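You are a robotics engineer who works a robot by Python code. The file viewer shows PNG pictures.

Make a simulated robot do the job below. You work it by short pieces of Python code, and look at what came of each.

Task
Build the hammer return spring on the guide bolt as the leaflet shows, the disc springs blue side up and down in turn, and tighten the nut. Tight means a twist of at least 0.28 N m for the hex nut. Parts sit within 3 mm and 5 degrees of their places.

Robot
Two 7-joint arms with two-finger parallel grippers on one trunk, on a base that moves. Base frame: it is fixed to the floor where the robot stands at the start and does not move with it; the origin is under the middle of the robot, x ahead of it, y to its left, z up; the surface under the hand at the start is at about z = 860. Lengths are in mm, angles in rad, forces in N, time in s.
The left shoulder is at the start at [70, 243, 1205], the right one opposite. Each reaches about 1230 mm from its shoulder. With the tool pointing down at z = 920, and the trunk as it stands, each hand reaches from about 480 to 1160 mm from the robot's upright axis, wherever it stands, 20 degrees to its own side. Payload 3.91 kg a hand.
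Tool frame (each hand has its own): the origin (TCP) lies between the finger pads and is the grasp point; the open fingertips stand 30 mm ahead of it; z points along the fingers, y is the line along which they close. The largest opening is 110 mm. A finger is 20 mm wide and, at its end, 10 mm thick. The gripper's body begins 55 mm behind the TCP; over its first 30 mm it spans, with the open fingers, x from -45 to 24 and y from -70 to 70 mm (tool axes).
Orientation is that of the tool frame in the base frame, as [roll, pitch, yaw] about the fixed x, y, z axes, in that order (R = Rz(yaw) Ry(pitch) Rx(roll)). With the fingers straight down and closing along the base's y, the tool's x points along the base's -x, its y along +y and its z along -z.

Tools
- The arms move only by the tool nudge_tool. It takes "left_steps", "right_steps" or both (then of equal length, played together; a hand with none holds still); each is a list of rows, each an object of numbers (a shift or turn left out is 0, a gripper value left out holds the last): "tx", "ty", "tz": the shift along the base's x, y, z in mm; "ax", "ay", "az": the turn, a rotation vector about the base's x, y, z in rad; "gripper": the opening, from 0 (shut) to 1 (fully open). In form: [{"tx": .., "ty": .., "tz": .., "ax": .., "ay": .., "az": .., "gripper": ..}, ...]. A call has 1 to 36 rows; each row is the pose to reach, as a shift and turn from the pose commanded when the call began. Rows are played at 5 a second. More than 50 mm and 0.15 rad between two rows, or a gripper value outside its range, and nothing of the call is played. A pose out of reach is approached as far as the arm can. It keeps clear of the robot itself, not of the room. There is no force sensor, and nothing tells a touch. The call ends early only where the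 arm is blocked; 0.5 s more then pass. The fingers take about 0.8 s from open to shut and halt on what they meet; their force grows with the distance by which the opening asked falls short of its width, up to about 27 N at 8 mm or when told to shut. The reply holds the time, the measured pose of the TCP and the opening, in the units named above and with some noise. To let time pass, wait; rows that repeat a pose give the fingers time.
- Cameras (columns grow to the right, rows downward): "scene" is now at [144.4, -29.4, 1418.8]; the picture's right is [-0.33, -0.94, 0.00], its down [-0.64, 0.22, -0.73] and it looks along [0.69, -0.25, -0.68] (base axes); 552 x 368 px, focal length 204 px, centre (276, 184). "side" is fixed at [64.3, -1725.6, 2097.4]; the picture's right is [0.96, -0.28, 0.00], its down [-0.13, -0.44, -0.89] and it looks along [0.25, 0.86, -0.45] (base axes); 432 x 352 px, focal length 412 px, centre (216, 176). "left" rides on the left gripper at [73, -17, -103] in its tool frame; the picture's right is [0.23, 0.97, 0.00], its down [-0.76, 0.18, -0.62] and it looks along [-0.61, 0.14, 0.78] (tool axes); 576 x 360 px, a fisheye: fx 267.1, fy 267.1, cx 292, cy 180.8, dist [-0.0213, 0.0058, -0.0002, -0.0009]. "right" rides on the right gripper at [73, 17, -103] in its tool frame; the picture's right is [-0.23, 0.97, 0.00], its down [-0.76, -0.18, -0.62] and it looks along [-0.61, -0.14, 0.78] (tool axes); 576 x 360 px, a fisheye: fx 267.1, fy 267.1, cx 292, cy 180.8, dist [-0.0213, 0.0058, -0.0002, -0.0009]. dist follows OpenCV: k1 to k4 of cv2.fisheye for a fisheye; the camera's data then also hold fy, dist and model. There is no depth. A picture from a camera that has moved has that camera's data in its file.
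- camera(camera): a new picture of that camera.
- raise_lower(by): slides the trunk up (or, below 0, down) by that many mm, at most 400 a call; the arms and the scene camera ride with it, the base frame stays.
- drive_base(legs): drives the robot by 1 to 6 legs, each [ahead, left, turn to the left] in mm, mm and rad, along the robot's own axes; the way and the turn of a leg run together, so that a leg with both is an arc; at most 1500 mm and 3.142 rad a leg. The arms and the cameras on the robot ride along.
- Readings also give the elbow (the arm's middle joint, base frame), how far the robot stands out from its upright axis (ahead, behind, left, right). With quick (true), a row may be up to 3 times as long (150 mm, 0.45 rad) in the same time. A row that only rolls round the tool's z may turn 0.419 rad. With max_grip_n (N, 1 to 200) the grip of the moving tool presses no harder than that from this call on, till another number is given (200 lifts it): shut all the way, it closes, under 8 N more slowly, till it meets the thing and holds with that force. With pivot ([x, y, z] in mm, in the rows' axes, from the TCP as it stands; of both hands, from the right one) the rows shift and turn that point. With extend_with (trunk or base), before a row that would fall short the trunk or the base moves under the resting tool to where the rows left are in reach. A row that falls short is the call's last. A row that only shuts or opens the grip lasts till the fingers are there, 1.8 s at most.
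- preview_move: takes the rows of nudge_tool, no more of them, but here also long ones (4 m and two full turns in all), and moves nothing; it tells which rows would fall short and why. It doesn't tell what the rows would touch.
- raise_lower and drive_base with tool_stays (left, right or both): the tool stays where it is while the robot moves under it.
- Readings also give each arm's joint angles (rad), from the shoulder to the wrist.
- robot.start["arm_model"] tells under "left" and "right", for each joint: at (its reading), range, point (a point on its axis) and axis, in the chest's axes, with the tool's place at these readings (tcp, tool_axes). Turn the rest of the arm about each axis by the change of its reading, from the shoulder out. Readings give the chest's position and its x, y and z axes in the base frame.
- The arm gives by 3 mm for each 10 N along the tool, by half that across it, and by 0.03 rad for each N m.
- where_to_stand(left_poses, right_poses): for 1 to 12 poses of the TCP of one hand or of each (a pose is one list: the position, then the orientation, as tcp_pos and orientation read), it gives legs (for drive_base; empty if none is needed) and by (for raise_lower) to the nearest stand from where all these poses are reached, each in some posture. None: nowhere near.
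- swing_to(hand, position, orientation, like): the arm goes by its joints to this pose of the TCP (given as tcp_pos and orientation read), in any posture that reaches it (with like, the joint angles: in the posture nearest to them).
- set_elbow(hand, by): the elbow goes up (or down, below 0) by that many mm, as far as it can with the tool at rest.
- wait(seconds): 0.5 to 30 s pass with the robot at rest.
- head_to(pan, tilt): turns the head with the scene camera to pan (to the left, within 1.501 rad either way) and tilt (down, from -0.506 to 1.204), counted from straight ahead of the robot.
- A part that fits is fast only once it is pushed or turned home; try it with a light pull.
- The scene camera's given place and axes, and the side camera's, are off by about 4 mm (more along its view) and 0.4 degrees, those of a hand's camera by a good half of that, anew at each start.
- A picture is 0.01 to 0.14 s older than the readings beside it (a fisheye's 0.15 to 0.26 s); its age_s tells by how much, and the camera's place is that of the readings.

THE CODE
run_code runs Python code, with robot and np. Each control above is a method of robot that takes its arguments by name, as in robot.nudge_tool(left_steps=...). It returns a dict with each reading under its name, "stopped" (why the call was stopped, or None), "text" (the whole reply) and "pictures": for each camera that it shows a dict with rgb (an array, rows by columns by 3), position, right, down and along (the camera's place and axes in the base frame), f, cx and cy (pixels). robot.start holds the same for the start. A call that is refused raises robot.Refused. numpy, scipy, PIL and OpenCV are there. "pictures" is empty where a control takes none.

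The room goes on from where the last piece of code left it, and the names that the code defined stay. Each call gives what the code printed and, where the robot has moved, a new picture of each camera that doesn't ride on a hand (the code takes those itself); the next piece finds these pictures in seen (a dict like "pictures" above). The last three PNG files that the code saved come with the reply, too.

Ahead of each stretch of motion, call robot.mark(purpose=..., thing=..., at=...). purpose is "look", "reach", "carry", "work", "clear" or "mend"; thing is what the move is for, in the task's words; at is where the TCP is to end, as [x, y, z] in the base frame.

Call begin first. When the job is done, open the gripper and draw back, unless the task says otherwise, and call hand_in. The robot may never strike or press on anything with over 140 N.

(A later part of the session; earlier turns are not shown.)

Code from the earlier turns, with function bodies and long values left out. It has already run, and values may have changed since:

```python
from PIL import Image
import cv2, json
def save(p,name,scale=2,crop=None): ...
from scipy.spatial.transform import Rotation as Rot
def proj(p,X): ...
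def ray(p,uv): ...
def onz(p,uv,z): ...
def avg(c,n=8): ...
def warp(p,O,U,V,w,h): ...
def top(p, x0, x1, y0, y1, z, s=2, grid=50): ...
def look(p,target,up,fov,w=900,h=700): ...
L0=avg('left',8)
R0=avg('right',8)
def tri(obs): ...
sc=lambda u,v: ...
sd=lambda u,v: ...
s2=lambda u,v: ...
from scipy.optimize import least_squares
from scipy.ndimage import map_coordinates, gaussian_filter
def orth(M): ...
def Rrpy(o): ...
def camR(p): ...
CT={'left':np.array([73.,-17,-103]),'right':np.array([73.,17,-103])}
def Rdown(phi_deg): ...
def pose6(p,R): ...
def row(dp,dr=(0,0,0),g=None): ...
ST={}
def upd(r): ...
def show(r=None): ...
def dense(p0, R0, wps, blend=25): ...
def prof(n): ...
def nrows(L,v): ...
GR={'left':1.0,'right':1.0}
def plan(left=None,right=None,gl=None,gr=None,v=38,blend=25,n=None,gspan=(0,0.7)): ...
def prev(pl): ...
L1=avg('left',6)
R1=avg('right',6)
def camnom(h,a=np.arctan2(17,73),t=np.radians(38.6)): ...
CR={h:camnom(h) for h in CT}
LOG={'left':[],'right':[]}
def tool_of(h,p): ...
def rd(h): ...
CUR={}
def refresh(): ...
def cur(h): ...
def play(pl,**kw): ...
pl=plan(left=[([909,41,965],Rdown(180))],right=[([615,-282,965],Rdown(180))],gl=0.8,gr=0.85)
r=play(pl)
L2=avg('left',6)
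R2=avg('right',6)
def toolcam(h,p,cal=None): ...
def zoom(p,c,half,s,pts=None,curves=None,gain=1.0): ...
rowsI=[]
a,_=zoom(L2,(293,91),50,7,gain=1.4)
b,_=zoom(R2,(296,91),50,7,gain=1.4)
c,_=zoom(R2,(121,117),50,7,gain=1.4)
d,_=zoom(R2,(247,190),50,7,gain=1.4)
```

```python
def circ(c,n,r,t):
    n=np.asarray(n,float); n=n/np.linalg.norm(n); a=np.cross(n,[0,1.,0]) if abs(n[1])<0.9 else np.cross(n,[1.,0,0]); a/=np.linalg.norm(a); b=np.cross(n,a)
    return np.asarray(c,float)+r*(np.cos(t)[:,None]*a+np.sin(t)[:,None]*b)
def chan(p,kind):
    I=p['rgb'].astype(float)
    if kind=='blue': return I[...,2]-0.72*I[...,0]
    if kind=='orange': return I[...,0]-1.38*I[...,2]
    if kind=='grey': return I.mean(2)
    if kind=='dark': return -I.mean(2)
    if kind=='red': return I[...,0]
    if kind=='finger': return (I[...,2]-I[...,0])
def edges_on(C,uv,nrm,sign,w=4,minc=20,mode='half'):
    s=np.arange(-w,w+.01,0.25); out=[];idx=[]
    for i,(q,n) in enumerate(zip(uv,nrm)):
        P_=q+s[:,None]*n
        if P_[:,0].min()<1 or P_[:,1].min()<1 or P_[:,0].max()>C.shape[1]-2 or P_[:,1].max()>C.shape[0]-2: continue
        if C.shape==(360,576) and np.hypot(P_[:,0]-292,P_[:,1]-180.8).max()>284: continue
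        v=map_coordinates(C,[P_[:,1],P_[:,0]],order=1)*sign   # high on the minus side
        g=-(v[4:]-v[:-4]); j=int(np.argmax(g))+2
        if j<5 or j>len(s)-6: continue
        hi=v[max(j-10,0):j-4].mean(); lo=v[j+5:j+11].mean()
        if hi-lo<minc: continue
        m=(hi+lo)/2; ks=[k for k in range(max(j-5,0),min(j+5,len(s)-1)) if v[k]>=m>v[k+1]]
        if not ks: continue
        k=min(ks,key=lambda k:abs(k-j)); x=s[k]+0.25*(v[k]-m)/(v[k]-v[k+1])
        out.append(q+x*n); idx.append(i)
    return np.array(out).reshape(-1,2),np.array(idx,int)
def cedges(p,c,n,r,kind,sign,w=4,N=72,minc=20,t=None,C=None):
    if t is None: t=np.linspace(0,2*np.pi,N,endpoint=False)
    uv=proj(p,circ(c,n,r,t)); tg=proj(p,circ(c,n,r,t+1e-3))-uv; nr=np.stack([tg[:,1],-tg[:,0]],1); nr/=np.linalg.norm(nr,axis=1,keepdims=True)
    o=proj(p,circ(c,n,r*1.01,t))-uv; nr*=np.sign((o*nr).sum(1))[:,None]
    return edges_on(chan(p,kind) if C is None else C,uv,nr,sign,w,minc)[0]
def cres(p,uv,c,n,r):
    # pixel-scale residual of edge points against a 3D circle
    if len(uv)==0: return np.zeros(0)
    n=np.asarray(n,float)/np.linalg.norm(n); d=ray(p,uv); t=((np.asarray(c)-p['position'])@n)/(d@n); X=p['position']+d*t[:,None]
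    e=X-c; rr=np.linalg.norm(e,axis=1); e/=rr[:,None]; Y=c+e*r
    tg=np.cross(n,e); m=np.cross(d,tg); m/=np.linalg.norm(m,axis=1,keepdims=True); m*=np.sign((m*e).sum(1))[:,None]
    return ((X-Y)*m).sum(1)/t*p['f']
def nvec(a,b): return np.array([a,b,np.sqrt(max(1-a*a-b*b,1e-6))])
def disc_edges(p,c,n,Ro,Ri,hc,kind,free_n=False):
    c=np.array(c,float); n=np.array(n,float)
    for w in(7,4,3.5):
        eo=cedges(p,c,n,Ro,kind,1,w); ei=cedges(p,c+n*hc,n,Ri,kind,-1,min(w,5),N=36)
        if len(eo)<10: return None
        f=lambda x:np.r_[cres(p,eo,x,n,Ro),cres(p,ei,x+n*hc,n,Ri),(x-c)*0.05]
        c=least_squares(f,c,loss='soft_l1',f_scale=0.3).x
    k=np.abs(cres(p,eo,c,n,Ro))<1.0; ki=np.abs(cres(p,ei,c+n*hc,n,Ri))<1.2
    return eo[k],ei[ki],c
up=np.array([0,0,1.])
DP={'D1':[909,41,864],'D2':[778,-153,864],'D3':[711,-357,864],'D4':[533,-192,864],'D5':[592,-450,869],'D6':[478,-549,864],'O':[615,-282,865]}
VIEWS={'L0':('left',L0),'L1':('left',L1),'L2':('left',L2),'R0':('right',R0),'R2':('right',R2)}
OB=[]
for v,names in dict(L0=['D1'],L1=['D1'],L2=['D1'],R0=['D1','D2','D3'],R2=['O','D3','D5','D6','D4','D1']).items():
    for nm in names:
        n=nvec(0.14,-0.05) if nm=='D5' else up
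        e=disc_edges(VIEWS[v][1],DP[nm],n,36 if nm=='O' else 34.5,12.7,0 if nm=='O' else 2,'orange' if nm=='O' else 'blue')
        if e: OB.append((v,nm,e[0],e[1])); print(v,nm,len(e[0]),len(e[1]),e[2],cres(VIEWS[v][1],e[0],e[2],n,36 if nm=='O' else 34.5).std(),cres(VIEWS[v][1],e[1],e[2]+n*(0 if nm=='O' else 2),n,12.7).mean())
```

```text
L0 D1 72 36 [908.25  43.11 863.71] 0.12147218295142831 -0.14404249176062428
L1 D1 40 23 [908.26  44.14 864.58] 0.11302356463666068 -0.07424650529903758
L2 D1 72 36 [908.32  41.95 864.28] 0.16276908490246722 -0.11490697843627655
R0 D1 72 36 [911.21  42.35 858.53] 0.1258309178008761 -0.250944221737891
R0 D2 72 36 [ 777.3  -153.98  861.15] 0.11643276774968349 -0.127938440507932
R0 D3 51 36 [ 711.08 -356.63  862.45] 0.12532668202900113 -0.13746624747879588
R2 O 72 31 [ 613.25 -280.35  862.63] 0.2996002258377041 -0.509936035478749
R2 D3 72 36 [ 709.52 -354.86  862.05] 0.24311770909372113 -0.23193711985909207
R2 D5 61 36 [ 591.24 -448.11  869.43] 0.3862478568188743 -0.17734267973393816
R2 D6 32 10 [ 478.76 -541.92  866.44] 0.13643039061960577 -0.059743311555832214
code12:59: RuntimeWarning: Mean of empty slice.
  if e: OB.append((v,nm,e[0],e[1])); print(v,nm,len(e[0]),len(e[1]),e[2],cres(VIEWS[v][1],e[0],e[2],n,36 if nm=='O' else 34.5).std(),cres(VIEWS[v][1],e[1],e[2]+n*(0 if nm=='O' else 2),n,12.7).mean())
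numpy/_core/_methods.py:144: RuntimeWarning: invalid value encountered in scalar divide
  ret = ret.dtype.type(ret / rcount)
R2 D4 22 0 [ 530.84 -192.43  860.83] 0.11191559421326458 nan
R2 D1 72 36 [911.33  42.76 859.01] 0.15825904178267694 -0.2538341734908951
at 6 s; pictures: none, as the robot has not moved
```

```python
def ledges(p,A,B,inside,kind,w=4,N=14,minc=12,C=None):
    # edge points along 3D line A-B; 'inside' = a 3D point on the high side
    t=np.linspace(0,1,N)[:,None]; X=np.array(A,float)*(1-t)+np.array(B,float)*t
    uv=proj(p,X); tg=proj(p,X+(np.array(B,float)-A)*1e-3)-uv; nr=np.stack([tg[:,1],-tg[:,0]],1); nr/=np.linalg.norm(nr,axis=1,keepdims=True)
    nr*=-np.sign(((proj(p,np.array(inside,float))-uv[N//2])*nr[N//2]).sum())
    return edges_on(chan(p,kind) if C is None else C,uv,nr,1,w,minc)[0]
def lres(p,uv,A,B):
    if len(uv)==0: return np.zeros(0)
    m=np.cross(np.array(A,float)-p['position'],np.array(B,float)-p['position']); m/=np.linalg.norm(m)
    return ray(p,uv)@m*p['f']
def fline(k,sy,g,e=0,hw=10,zt=30):
    y=sy*(g/2+e)
    if k=='tip': return [-7,y,zt],[7,y,zt],[0,y,zt-10]
    if k=='far': return [-hw,y,zt-4],[-hw,y,zt-22],[0,y,zt-10]
    if k=='near': return [hw,y,zt-5],[hw,y,zt-25],[hw,y+sy*5,zt-15]
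    if k=='top': return [hw,y+sy*1.2,zt],[hw,y+sy*3.5,zt],[hw,y+sy*3,zt-10]
FO=[]
def add_fingers(name,h,p,g,cal=None):
    q=toolcam(h,p,cal)
    for sy in(-1,1):
        for k in('tip','far','near','top'):
            A,B,I=fline(k,sy,g,0.6)
            e=ledges(q,A,B,I,'grey' if k=='near' else 'dark',w=4.5 if k!='near' else 3.5,N=12 if k!='top' else 4,minc=8)
            if len(e)>=3:
                r=lres(q,e,A,B); e=e[np.abs(r-np.median(r))<0.6]
                FO.append((name,h,g,sy,k,e)); print(name,sy,k,len(e),np.median(r).round(2),end=' | ')
    print()
add_fingers('L2','left',L2,87.9); add_fingers('L1','left',L1,110.); add_fingers('L0','left',L0,110.); add_fingers('R2','right',R2,94.0); add_fingers('R1','right',R1,110.1); add_fingers('R0','right',R0,110.1)
def mkcam(h,p,cal,dv=None):
    t,R=tool_of(h,p)
    if dv is not None: t=t+dv[:3]; R=Rot.from_rotvec(dv[3:6]).as_matrix()@R
    q=dict(p); q['position']=t+R@(CT[h]+cal[:3]); M=R@Rot.from_rotvec(cal[3:6]).as_matrix()@CR[h]
    q['right'],q['down'],q['along']=M[:,0],M[:,1],M[:,2]; return q
def bundle(sp=1.0,sr=0.002,verbose=True):
    vs=sorted({o[0] for o in OB}); ns=sorted({o[1] for o in OB})
    names={}; x0=[]
    def add(k,v): names[k]=slice(len(x0),len(x0)+len(v)); x0.extend(v)
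    add('left',[0]*6); add('right',[0]*6); add('shape',[34.5,12.5,2,863,36,13,865,869,0.14,-0.05]); add('fing',[0.3,10,30])
    for n in ns: add(n,DP[n][:2])
    for v in vs: add(v,[0]*6)
    def res(x):
        G=lambda k:x[names[k]]; out=[]; Ro,Ri,hc,zd,Oo,Oi,zo,z5,a5,b5=G('shape')
        cams={v:mkcam(VIEWS[v][0],VIEWS[v][1],G(VIEWS[v][0]),G(v)) for v in vs}
        for v,nm,eo,ei in OB:
            n=nvec(a5,b5) if nm=='D5' else up; c=np.r_[G(nm),zo if nm=='O' else z5 if nm=='D5' else zd]
            out+= [cres(cams[v],eo,c,n,Oo if nm=='O' else Ro)/0.5,cres(cams[v],ei,c+n*(0 if nm=='O' else hc),n,Oi if nm=='O' else Ri)/0.6]
        for name,h,g,sy,k,e in FO:
            A,B,_=fline(k,sy,g,*G('fing')); out.append(lres(toolcam(h,VIEWS['L0'][1],G(h)),e,A,B)/0.7)
        for h in CT: out+=[G(h)[:3]/1.7,G(h)[3:]/0.004]
        for v in vs: out+=[G(v)[:3]/sp,G(v)[3:]/sr]
        out.append((G('fing')-[0.2,10,30])/[0.4,0.4,0.3]); out.append(np.array([(zo-zd-1)/1.5]))
        return np.concatenate(out)
    s=least_squares(res,np.array(x0,float),loss='soft_l1',x_scale='jac'); sd=np.sqrt(np.diag(np.linalg.pinv(s.jac.T@s.jac)))
    out={k:s.x[v] for k,v in names.items()}
    if verbose:
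        print('cost',s.cost,len(s.fun))
        for k,v in names.items():
            m=np.array([1,1,1,1e3,1e3,1e3]) if len(s.x[v])==6 else 1
            print(k,s.x[v]*m,'+-',sd[v]*m)
    return out
BA=bundle()
```

```text
L2 -1 tip 12 -1.6 | L2 -1 far 12 1.39 | L2 -1 near 3 1.22 | L2 -1 top 4 -0.94 | L2 1 tip 12 -0.11 | L2 1 far 11 -0.18 | L2 1 near 12 0.27 | L2 1 top 4 0.4 | 
L1 -1 tip 12 -1.42 | L1 -1 far 11 1.38 | L1 -1 near 6 0.86 | L1 -1 top 4 -1.19 | L1 1 tip 12 -0.05 | L1 1 far 12 -0.21 | L1 1 near 11 0.3 | L1 1 top 4 0.58 | 
L0 -1 tip 12 -1.4 | L0 -1 far 12 1.45 | L0 -1 near 8 0.97 | L0 -1 top 4 -1.15 | L0 1 tip 12 -0.08 | L0 1 far 12 -0.21 | L0 1 near 11 0.34 | L0 1 top 4 0.39 | 
R2 -1 tip 12 0.51 | R2 -1 far 11 0.09 | R2 -1 top 4 -0.5 | R2 1 tip 12 -1.49 | R2 1 far 12 0.86 | R2 1 near 8 1.18 | R2 1 top 4 0.35 | 
R1 -1 tip 12 0.64 | R1 -1 far 12 0.02 | R1 -1 top 4 -0.64 | R1 1 tip 12 -1.72 | R1 1 far 9 1.16 | R1 1 near 12 1.63 | R1 1 top 4 0.14 | 
R0 -1 tip 8 0.69 | R0 -1 far 12 -0.06 | R0 -1 top 4 -0.57 | R0 1 tip 3 -2.91 | R0 1 far 10 1.14 | R0 1 near 12 1.66 | R0 1 top 4 0.14 | 
cost 68.78901319958695 1506
left [-0.01  0.67  0.64 -0.5  -0.46  2.75] +- [0.49 0.43 0.73 2.15 2.87 1.75]
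right [ 0.76 -0.28 -2.73 -5.32  3.01 -0.89] +- [0.46 0.34 0.74 1.71 2.48 1.41]
shape [ 34.65  12.49   2.95 862.56  36.35  12.38 863.56 867.31   0.12  -0.02] +- [0.09 0.06 0.13 1.22 0.3  0.15 1.93 1.42 0.01 0.01]
fing [ 0.83  9.75 30.03] +- [0.25 0.07 0.3 ]
D1 [908.52  43.39] +- [0.9  0.75]
D2 [ 775.43 -151.49] +- [0.74 0.64]
D3 [ 709.1  -354.66] +- [0.78 0.82]
D4 [ 529.19 -191.36] +- [0.78 0.89]
D5 [ 590.78 -450.87] +- [0.96 1.19]
D6 [ 476.79 -549.04] +- [1.25 1.57]
O [ 612.28 -279.88] +- [0.9  0.76]
L0 [ 0.26  0.06  0.37 -0.29 -0.28  0.19] +- [0.75 0.8  0.9  1.83 1.87 1.95]
L1 [ 0.23 -0.64  0.32 -0.88 -0.19  0.27] +- [0.76 0.91 0.97 2.03 1.88 1.96]
L2 [-0.15  0.8  -0.35  0.29 -0.2  -0.  ] +- [0.66 0.72 0.71 1.98 1.95 2.  ]
R0 [-0.2   0.2  -0.91  0.04 -0.13 -0.65] +- [0.79 0.79 0.92 1.65 1.84 1.51]
R2 [-0.12 -0.36  0.38  0.16  0.82  0.91] +- [0.72 0.74 0.76 1.53 1.99 1.54]
at 6 s; pictures: none, as the robot has not moved
```

```python
CAL={h:BA[h].copy() for h in CT}
def meanR(Rs): return orth(np.sum(Rs,0))
CMD={'left':[np.array([909.2,41.3,967.2]),meanR([Rdown(180)*2,CUR['left'][1],rd('left')[1]])],
     'right':[np.array([613.6,-282.3,965.9]),meanR([Rdown(180)*2,CUR['right'][1],rd('right')[1]])]}
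def cur(h): return CMD[h][0].copy(),CMD[h][1].copy()
RES={'left':[],'right':[]}
def resid(h):
    p,R=cur(h); o=[]
    for t,Q in(CUR[h],rd(h)): o.append(np.r_[t-p,1000*Rot.from_matrix(Q@R.T).as_rotvec()])
    return np.array(o)
def play(pl,**kw):
    r=upd(robot.nudge_tool(**pl,**kw))
    for h in['left','right']:
        rows=pl.get(h+'_steps',[])
        for x in rows:
            if 'gripper' in x: GR[h]=x['gripper']
        if rows:
            x=rows[-1]; CMD[h][0]=CMD[h][0]+[x['tx'],x['ty'],x['tz']]; CMD[h][1]=orth(Rot.from_rotvec([x['ax'],x['ay'],x['az']]).as_matrix()@CMD[h][1])
    if r['stopped'] or 'short' in r['text'] or 'block' in r['text']: print('!!!!',r['text'])
    refresh()
    for h in CT: RES[h].append((cur(h),resid(h)))
    return r
def show(r=None,hs=('left','right')):
    if r is not None and r.get('stopped'): print('STOPPED',r['stopped'])
    for h in hs:
        p,R=cur(h); e=resid(h)
        print(h,'cmd',p,'z',np.round(R[:,2],3).tolist(),'phi %.1f'%(np.degrees(np.arctan2(R[1,0],R[0,0]))%360),'gap',ST[h+'_finger_gap'],'q',ST[h+'_joint angles'],'elb',ST[h+'_elbow'])
        print('   meas-cmd cam',e[0].round(1),'read',e[1].round(1))
    print('t',ST['time'],'chest',ST['chest position'])
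def wcam(h,p,pose=None):
    t,R=cur(h) if pose is None else pose
    q=dict(p); q['position']=t+R@(CT[h]+CAL[h][:3]); M=R@Rot.from_rotvec(CAL[h][3:6]).as_matrix()@CR[h]
    q['right'],q['down'],q['along']=M[:,0],M[:,1],M[:,2]; q['pose']=(t,R); q['hand']=h; q['gap']=ST[h+'_finger_gap']; return q
def snap(h,n=6):
    p=avg(h,n); q=wcam(h,p); q['raw']=p; return q
SH={'blue':(34.65,12.49,2.95),'orange':(36.35,12.38,0)}
def fit_disc(p,c,kind='blue',n=up,free_n=False):
    Ro,Ri,hc=SH[kind]; e=disc_edges(p,c,n,Ro,Ri,hc,kind)
    eo,ei,c=e; n=np.array(n,float)
    a=np.cross(n,[0,1.,0]) if abs(n[1])<0.9 else np.cross(n,[1.,0,0]); a/=np.linalg.norm(a); b=np.cross(n,a)
    def N(x): m=n+x[3]*a+x[4]*b; return m/np.linalg.norm(m)
    f=lambda x:np.r_[cres(p,eo,x[:3],N(x),Ro),cres(p,ei,x[:3]+N(x)*hc,N(x),Ri),x[3:]*(1 if free_n else 1e3)]
    s=least_squares(f,np.r_[c,0,0],loss='soft_l1',f_scale=0.25)
    print('fit',kind,s.x[:3],'n',np.round(N(s.x),3).tolist(),'pts',len(eo),len(ei),'rms %.2f'%s.fun.std())
    return s.x[:3],N(s.x),eo,ei
R2w=wcam('right',R2); cO,_,_,_=fit_disc(R2w,[612,-280,864],'orange')
L2w=wcam('left',L2); cD1,_,_,_=fit_disc(L2w,[908,43,863],'blue')
robot.mark(purpose='reach',thing='orange ring',at=[float(cO[0]),float(cO[1]),890])
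r=play(plan(right=[([cO[0],cO[1],895],Rdown(180))],gr=0.80,v=25)); show(r)
R3=snap('right'); fit_disc(R3,cO,'orange'); fit_disc(R3,cO,'orange',free_n=True)
save(R3,'a.png',2.4)
```

```text
fit orange [ 612.29 -278.75  862.84] n [-0.0, -0.0, 1.0] pts 72 36 rms 0.35
fit blue [908.73  42.66 862.61] n [0.0, -0.0, 1.0] pts 72 36 rms 0.14
left cmd [909.2  41.3 967.2] z [0.001, 0.002, -1.0] phi 180.0 gap 87.9 q [1.571, 0.504, -1.651, 1.609, -1.585, 1.487, -2.037] elb [641.5, 469.1, 1207.5]
   meas-cmd cam [-0.1 -0.4  0.3  0.9  0.1 -0.1] read [-1.   0.1  2.1  2.8 -2.  -1.1]
right cmd [ 612.29 -278.75  895.  ] z [-0.0, -0.0, -1.0] phi 180.0 gap 89.1 q [1.086, 1.155, -1.314, 2.358, -1.852, 1.573, -1.965] elb [375.2, -723.9, 1100.9]
   meas-cmd cam [-0.5  1.2  1.1 -4.1 -1.5 -0.1] read [-1.7  0.1  1.4 -4.6 -0.   1.6]
t 7.2 chest [91.2, -1.7, 1209.7]
fit orange [ 612.62 -279.06  863.74] n [-0.0, 0.0, 1.0] pts 61 25 rms 0.44
fit orange [ 613.03 -279.17  862.77] n [-0.029, 0.003, 1.0] pts 61 25 rms 0.35
at 7 s; pictures: scene, side, a.png
```

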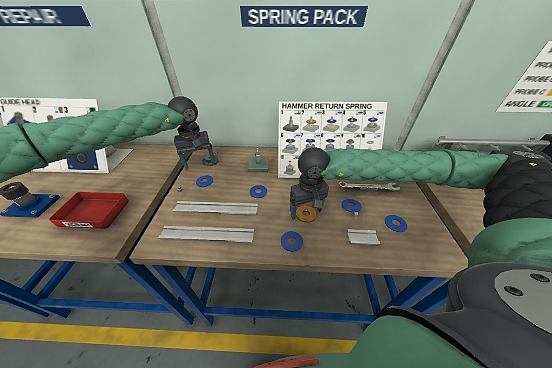

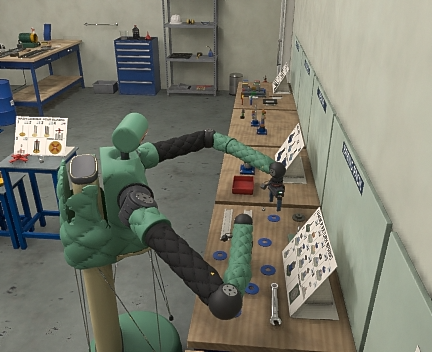

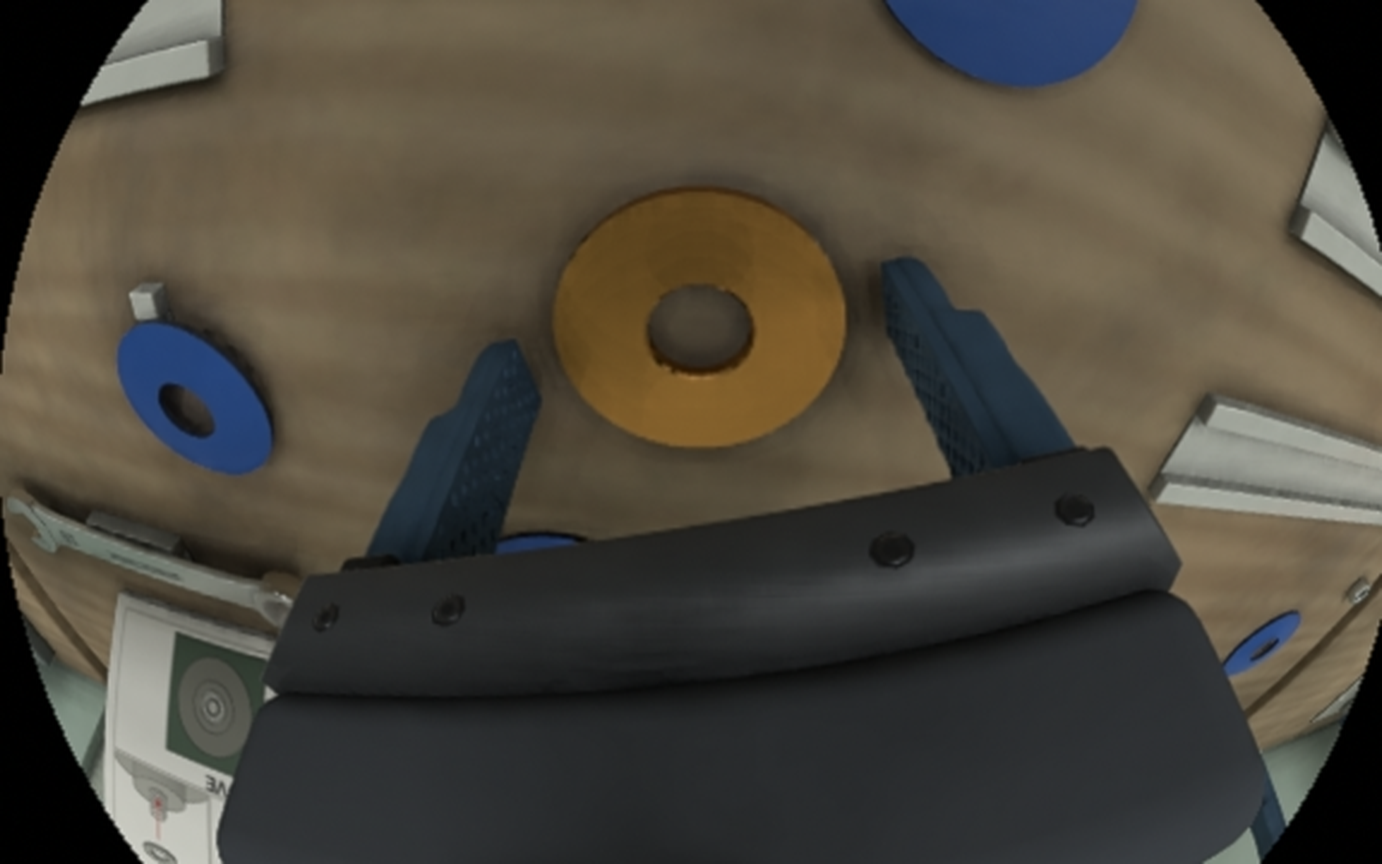

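```python
def rel(h,ds,gs=None,rot=None):
    return {h+'_steps':[row(d,(0,0,0) if rot is None else rot[i],None if gs is None else gs[i]) for i,d in enumerate(ds)]}
d=np.array([612.6,-279.0,889.6])-cur('right')[0]
r=play(rel('right',[d*0.6,d,d,d],[0.78,0.75,0.68,0.5])); show(r,['right'])
R4=snap('right'); fit_disc(R4,cO,'orange'); fit_disc(R4,cO,'orange',free_n=True)
a,_=zoom(R4,(292,135),110,6,gain=1.4); Image.fromarray(a[200:1100]).save('a.png')
```

```text
right cmd [ 612.6 -279.   889.6] z [-0.0, 0.0, -1.0] phi 180.0 gap 71.4 q [1.077, 1.155, -1.316, 2.354, -1.857, 1.56, -1.969] elb [376.5, -721.8, 1101.9]
   meas-cmd cam [0.8 0.9 0.4 5.3 0.1 0.8] read [-1.7  1.9  2.   4.6  1.   0.6]
t 8.7 chest [91.3, -1.7, 1209.6]
fit orange [ 612.74 -278.85  864.51] n [-0.0, 0.0, 1.0] pts 63 23 rms 0.47
fit orange [ 613.21 -278.93  863.4 ] n [-0.027, 0.007, 1.0] pts 63 23 rms 0.37
at 9 s; pictures: scene, side, a.png
```

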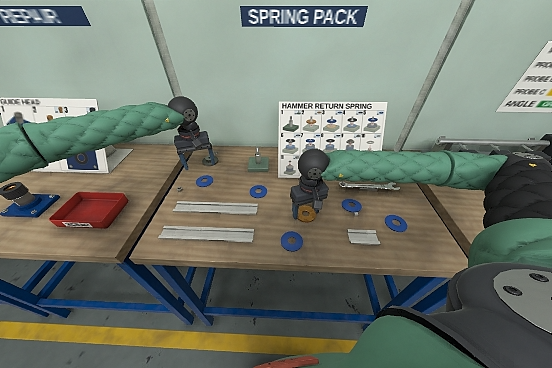

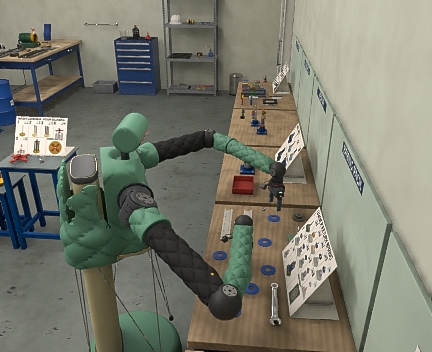

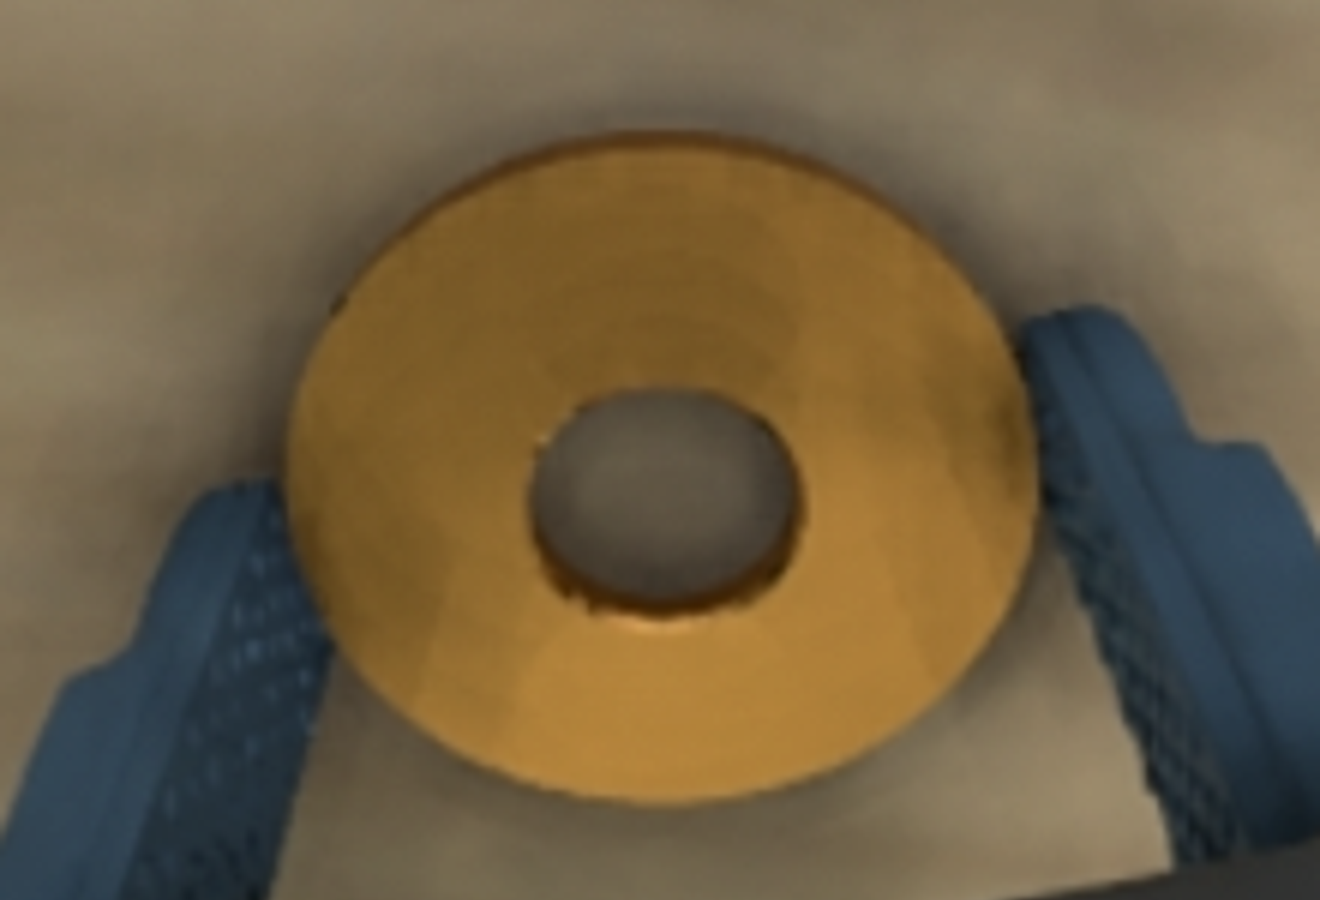

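```python
L2b=snap('left',10)
def lookcam(p,target,upv,fov,w,h):
    z=np.array(target,float)-p['position']; z/=np.linalg.norm(z)
    x=np.cross(z,upv); x/=np.linalg.norm(x); y=np.cross(z,x); f=w/2/np.tan(fov/2)
    return dict(rgb=look(p,target,upv,fov,w,h),position=p['position'],right=x,down=y,along=z,f=f,cx=w/2,cy=h/2)
V=lookcam(L2b,[933,-197,905],[0,0,1],0.55,1200,1100)
def drawc(V,circles,lines=(),gain=1.2):
    a=np.clip(V['rgb']*gain,0,255).astype(np.uint8).copy()
    for c,r in circles:
        for u,v in proj(V,circ(c,up,r,np.linspace(0,2*np.pi,60))): cv2.circle(a,(int(round(u)),int(round(v))),1,(255,0,0),-1)
    for A,B in lines:
        for u,v in proj(V,np.linspace(A,B,40)): cv2.circle(a,(int(round(u)),int(round(v))),1,(255,255,0),-1)
    return a
def block(c,a,hw,z0,z1):
    e1=np.array([np.cos(a),np.sin(a),0]); e2=np.array([-np.sin(a),np.cos(a),0]); C=[np.r_[c,0]+hw*(i*e1+j*e2) for i,j in((1,1),(1,-1),(-1,-1),(-1,1))]
    return [(C[i]+up*z,C[(i+1)%4]+up*z) for i in range(4) for z in(z0,z1)]
b=[933,-197]
Image.fromarray(drawc(V,[(b+[880],12.2),(b+[924],12.2),(b+[955],5)],block(b,np.radians(-19.5),45,860,880))).save('a.png')
```

```text
at 9 s; pictures: a.png
```

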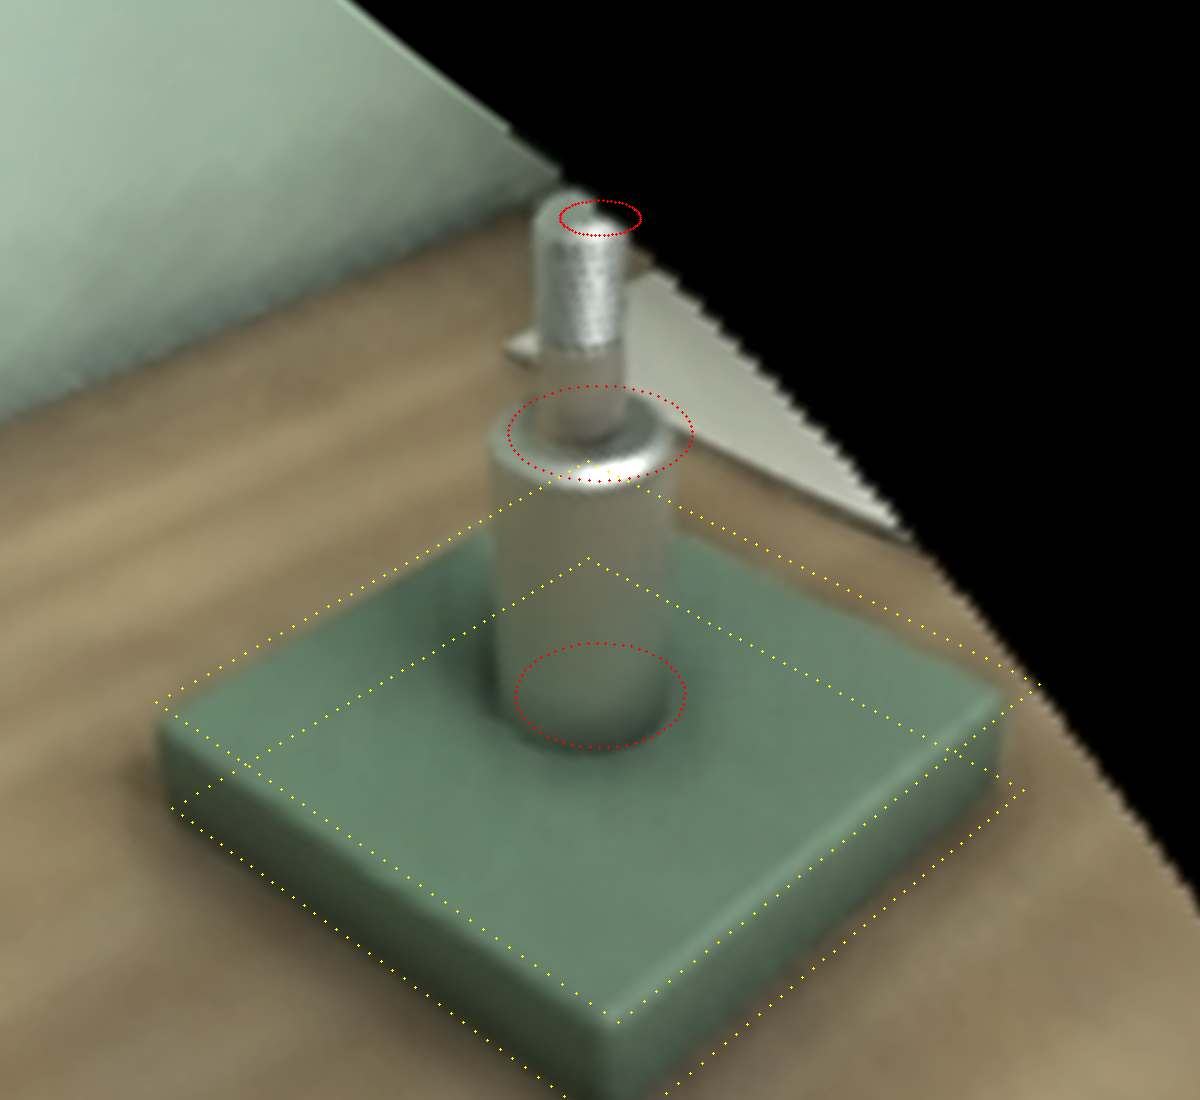

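```python
TL=np.array([963.7,-304.9,1124.]); BL=np.array([824.,-251.2,861]); BR=np.array([682.5,-649.,861]); 
e1=(BR-BL)/np.linalg.norm(BR-BL); e2=TL-BL; e2-=e1*(e2@e1); H=np.linalg.norm(e2); e2/=H; W=np.linalg.norm(BR-BL)
def dleaf(X):
    d=X-BL; a=np.clip(d@e1,0,W); b=np.clip(d@e2,0,H); return np.linalg.norm(d-a[:,None]*e1-b[:,None]*e2,axis=1)
DEP=np.array([-e1[1],e1[0],0]); print(DEP, DEP@[1150,-88,0])
WALL=DEP@[1150,-88,0]
def boxpts(x,y,z,st=10):
    g=[np.linspace(a,b,max(2,int((b-a)/st)+1)) for a,b in(x,y,z)]
    return np.stack(np.meshgrid(*g),-1).reshape(-1,3)
def handpts(h,gap):
    pts=[boxpts((-10,10),(gap/2,gap/2+10),(10,30)),boxpts((-10,10),(-gap/2-10,-gap/2),(10,30)),boxpts((-10,10),(gap/2,gap/2+18),(-55,10)),boxpts((-10,10),(-gap/2-18,-gap/2),(-55,10)),
         boxpts((-45,24),(-70,70),(-85,-55)),boxpts((-45,40),(-60,60),(-140,-85))]
    P_=np.vstack(pts); r=np.zeros(len(P_))
    return np.vstack([P_,CT[h]+[8,0,-8],[0,0,-190]]),np.r_[r,28,48]
def elbow_of(h,wr,ez):
    S=np.array(ST['chest position'])+[57.4,243 if h=='left' else -243,1]; a,b=546.,503.
    d=wr-S; L=np.linalg.norm(d); u=d/L; x=(a*a-b*b+L*L)/(2*L); r=np.sqrt(max(a*a-x*x,0))
    o=np.cross(up,u); o/=np.linalg.norm(o); w=np.cross(u,o); o*=1 if h=='left' else -1
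    s=np.clip((ez-(S+u*x)[2])/(r*w[2]+1e-6),-1,1); return S+u*x+r*(s*w+np.sqrt(1-s*s)*o)
def poses(pl,h):
    p0,R0=cur(h)
    return [(p0+[x['tx'],x['ty'],x['tz']],Rot.from_rotvec([x['ax'],x['ay'],x['az']]).as_matrix()@R0) for x in pl[h+'_steps']]
def body(h,p,R,gap,ez=None):
    P_,r=handpts(h,gap); X=p+P_@R.T; wr=X[-1]; E=elbow_of(h,wr,ST[h+'_elbow'][2] if ez is None else ez)
    F=np.linspace(wr,E,20); return np.vstack([X,F]),np.r_[r,np.linspace(45,62,20)],len(X)
from scipy.spatial.distance import cdist
def check(pl,gap=80,ez=None):
    n=len(list(pl.values())[0]); PP={h:(poses(pl,h) if h+'_steps' in pl else [cur(h)]*n) for h in CT}; out=[]
    for i in range(n):
        B={h:body(h,*PP[h][i],gap,ez) for h in CT}; o=[]
        for h in CT:
            X,r,k=B[h]; dl=dleaf(X)-r; o+=[dl[:k].min(),dl[k:].min(),(WALL-X@DEP-r).min(),(X[:,2]-r).min()-860]
        o.append((cdist(B['left'][0],B['right'][0])-B['left'][1][:,None]-B['right'][1][None]).min()); out.append(o)
    out=np.array(out); print('min clear  L[leaf hand,leaf arm,wall,table] R[...] hands:',out.min(0).round(0),'rows',out.argmin(0))
    return out
print('elbow model',elbow_of('right',cur('right')[0]+[0,0,190],ST['right_elbow'][2]),ST['right_elbow'])
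BOLT=np.array([935.,-196.])
pl=plan(right=[([614,-278,925],Rdown(180)),([780,-195,990],Rdown(180)),([880,-178,1003],Rdown(180)),([935,-196,997],Rdown(180))])
check(pl,73); prev(pl)
pl2=plan(right=[([935,-196,997],Rdown(180)),([935,-196,912],Rdown(180))],blend=0); print(check(pl2,80)[-4:].round())
```

```text
[ 0.94 -0.34  0.  ] 1112.9872518402021
elbow model [ 382.76 -725.86 1101.9 ] [376.5, -721.8, 1101.9]
min clear  L[leaf hand,leaf arm,wall,table] R[...] hands: [249. 299. 204.  77.  21.  62. 101.   9.  83.] rows [ 0  0  0  0 13 13 13  0  9]
14 rows: every row is in reach
min clear  L[leaf hand,leaf arm,wall,table] R[...] hands: [249. 299. 204.  77.   1.  27. 101.   2.  97.] rows [ 0  0  0  0  8 14 10  0 10]
[[249. 299. 204.  77.  15.  48. 101.  71.  97.]
 [249. 299. 204.  77.  15.  38. 101.  47.  97.]
 [249. 299. 204.  77.  16.  31. 101.  30.  99.]
 [249. 299. 204.  77.  17.  27. 101.  22. 100.]]
at 9 s; pictures: scene, side
```

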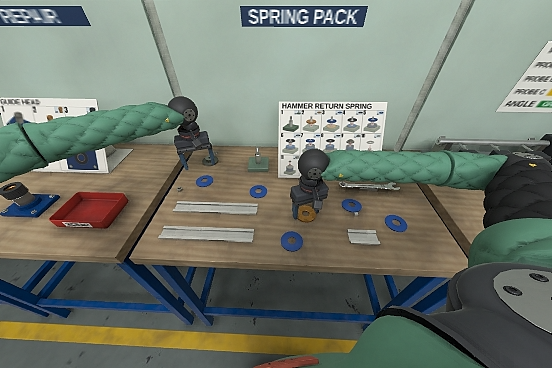

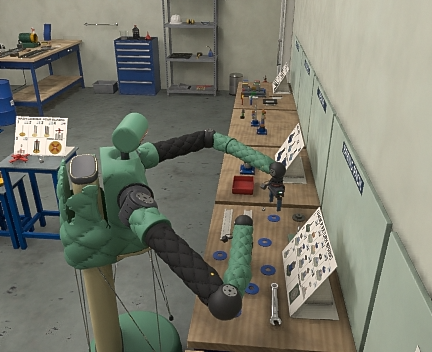

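```python
robot.mark(purpose='carry',thing='orange ring onto the guide bolt',at=[935,-196,912])
r=play(pl); show(r,['right'])
R5=snap('right',8); cR,nR,_,_=fit_disc(R5,cur('right')[0]+[0,0,-25.5],'orange'); fit_disc(R5,cR,'orange',free_n=True)
V=lookcam(R5,[935,-196,930],[1,0,0],0.9,1200,1100); b=list(BOLT)
Image.fromarray(drawc(V,[(b+[880],12.2),(b+[924],12.2),(b+[956],5)],block(b,np.radians(-19.5),44,860,880))).save('a.png')
S=avg('scene',8); save(S,'b.png',7,(200,80,380,200))
```

```text
right cmd [ 935. -196.  997.] z [-0.0, -0.0, -1.0] phi 180.0 gap 54.6 q [1.339, 0.681, -1.26, 1.62, -1.754, 1.73, -2.248] elb [581.9, -554.3, 1122.4]
   meas-cmd cam [-1.2  1.8  2.   3.9 -1.5  0.3] read [-1.9  1.2  0.8  4.6 -1.   0.6]
t 12.0 chest [93.2, -2.0, 1209.3]
Traceback (most recent call last):
  File "code18", line 4, in <module>
    R5=snap('right',8); cR,nR,_,_=fit_disc(R5,cur('right')[0]+[0,0,-25.5],'orange'); fit_disc(R5,cR,'orange',free_n=True)
                                  ~~~~~~~~^^^^^^^^^^^^^^^^^^^^^^^^^^^^^^^^^^^^^^^^^
  File "code14", line 40, in fit_disc
    eo,ei,c=e; n=np.array(n,float)
    ^^^^^^^
TypeError: cannot unpack non-iterable NoneType object
at 12 s; pictures: scene, side
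```

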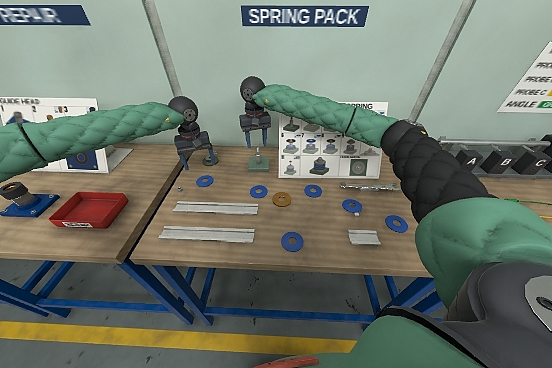

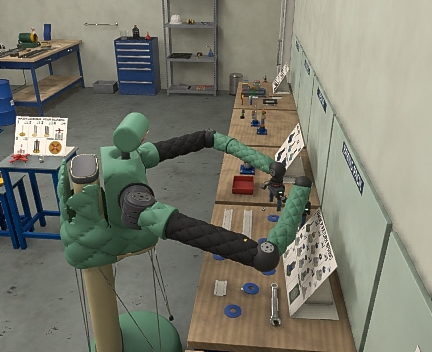

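```python
S=avg('scene',8); Image.fromarray(top(S,450,1050,-700,200,863,1.5)).save('b.png')
V=lookcam(R5,[935,-196,930],[1,0,0],0.9,1200,1100); b=list(BOLT)
Image.fromarray(drawc(V,[(b+[880],12.2),(b+[924],12.2),(b+[956],5)],block(b,np.radians(-19.5),44,860,880))).save('a.png')
ims=[]
for p in (R3,R4):
    q=toolcam('right',p,CAL['right']); g=p['gap']; row_=[]
    for sy in(-1,1):
        pts=proj(q,[[10,sy*g/2,30],[-10,sy*g/2,30],[10,sy*(g/2+10),30],[10,sy*g/2,0],[-10,sy*g/2,0],[0,sy*g/2,26]])
        a,o=zoom(p,pts[:3].mean(0)+[0,12],36,9,pts,gain=2.0); row_.append(a)
    ims.append(np.hstack(row_))
Image.fromarray(np.vstack(ims)).save('c.png')
```

```text
at 12 s; pictures: b.png, a.png, c.png
```

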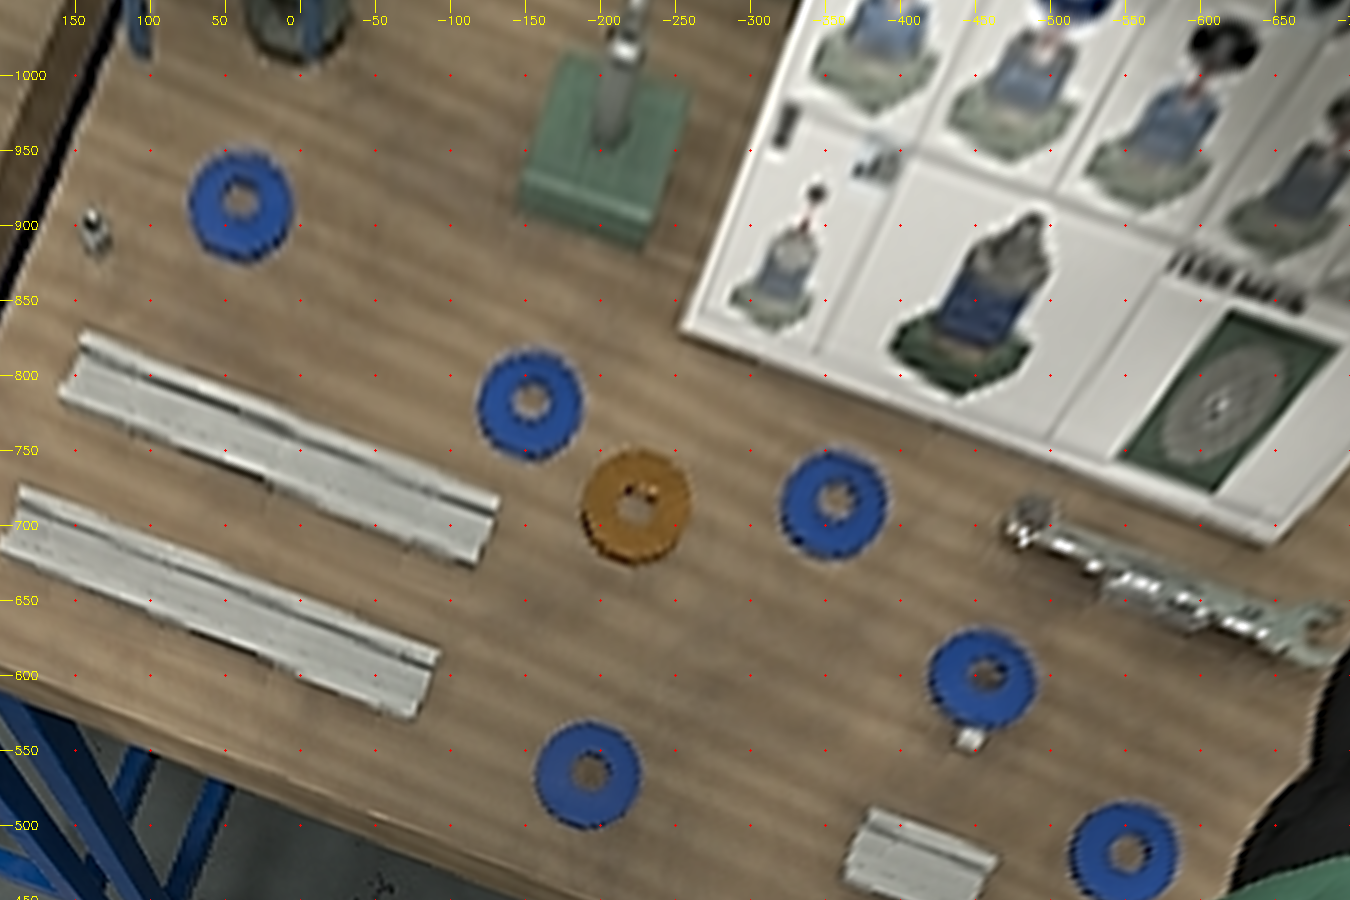

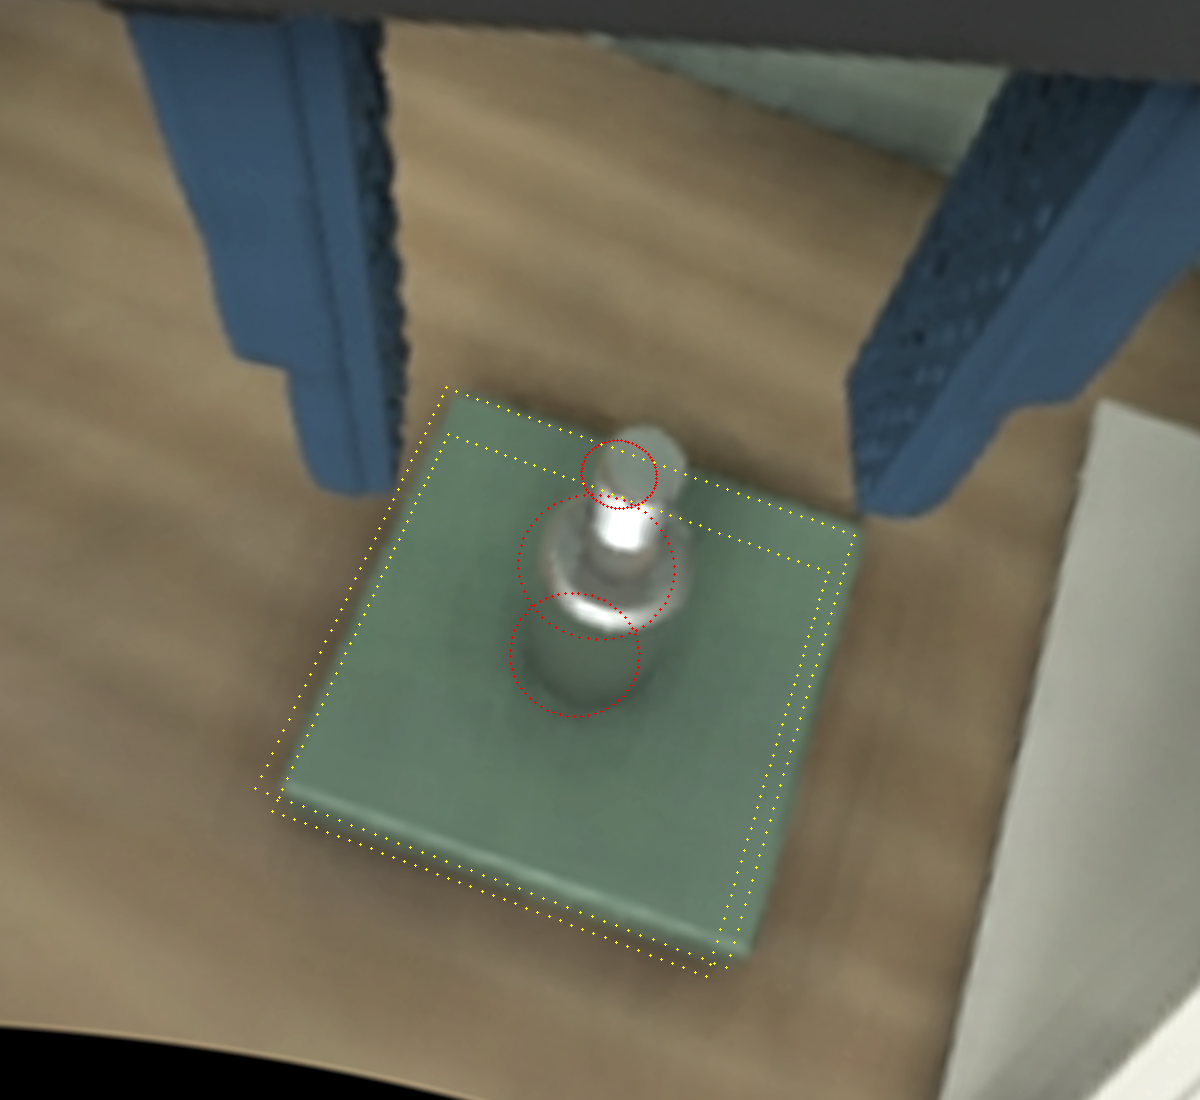

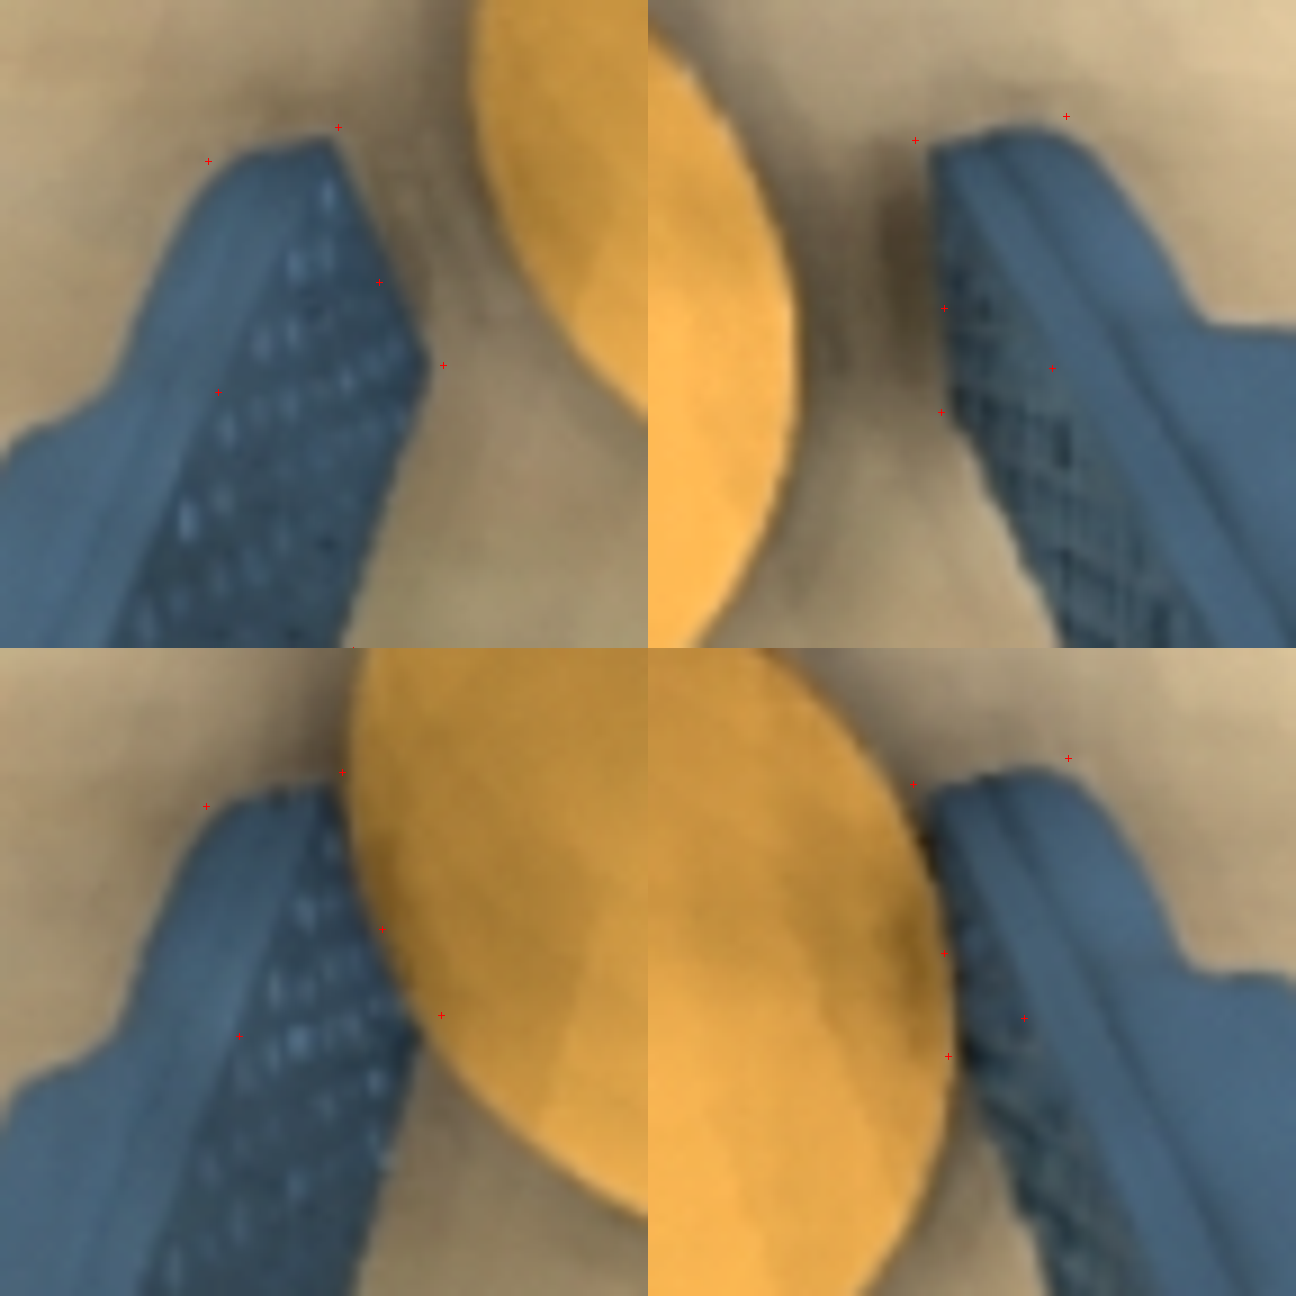

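```python
robot.mark(purpose='mend',thing='orange ring that slipped',at=[711,-223,889])
pl=plan(right=[([870,-185,1000],Rdown(180)),([740,-212,965],Rdown(180)),([711,-223,925],Rdown(180))],gr=0.82); check(pl,90)
r=play(pl); show(r,['right'])
R6=snap('right',8); cO,_,_,_=fit_disc(R6,[711,-223,864],'orange')
for nm in('D2','D3'):
    try: fit_disc(R6,np.r_[BA[nm],862.6],'blue')
    except Exception as e: print(nm,e)
save(R6,'a.png',2.4)
```

```text
min clear  L[leaf hand,leaf arm,wall,table] R[...] hands: [247. 299. 204.  77.  22.  69. 110.  35.  89.] rows [0 0 0 0 1 0 0 9 2]
right cmd [ 711. -223.  925.] z [-0.0, 0.0, -1.0] phi 180.0 gap 90.1 q [1.175, 0.956, -1.292, 2.162, -1.796, 1.653, -1.977] elb [465.6, -665.6, 1088.4]
   meas-cmd cam [-2.   0.7  0.7  0.1  0.3  1.3] read [-2.1  1.1  2.1  0.6 -1.   0.6]
t 14.5 chest [91.4, -1.8, 1211.8]
fit orange [ 707.66 -222.57  861.91] n [-0.0, 0.0, 1.0] pts 72 32 rms 0.44
fit blue [ 775.56 -152.44  861.87] n [0.0, -0.0, 1.0] pts 43 13 rms 0.18
fit blue [ 710.09 -354.61  860.41] n [0.0, -0.0, 1.0] pts 72 36 rms 0.11
at 14 s; pictures: scene, side, a.png
```

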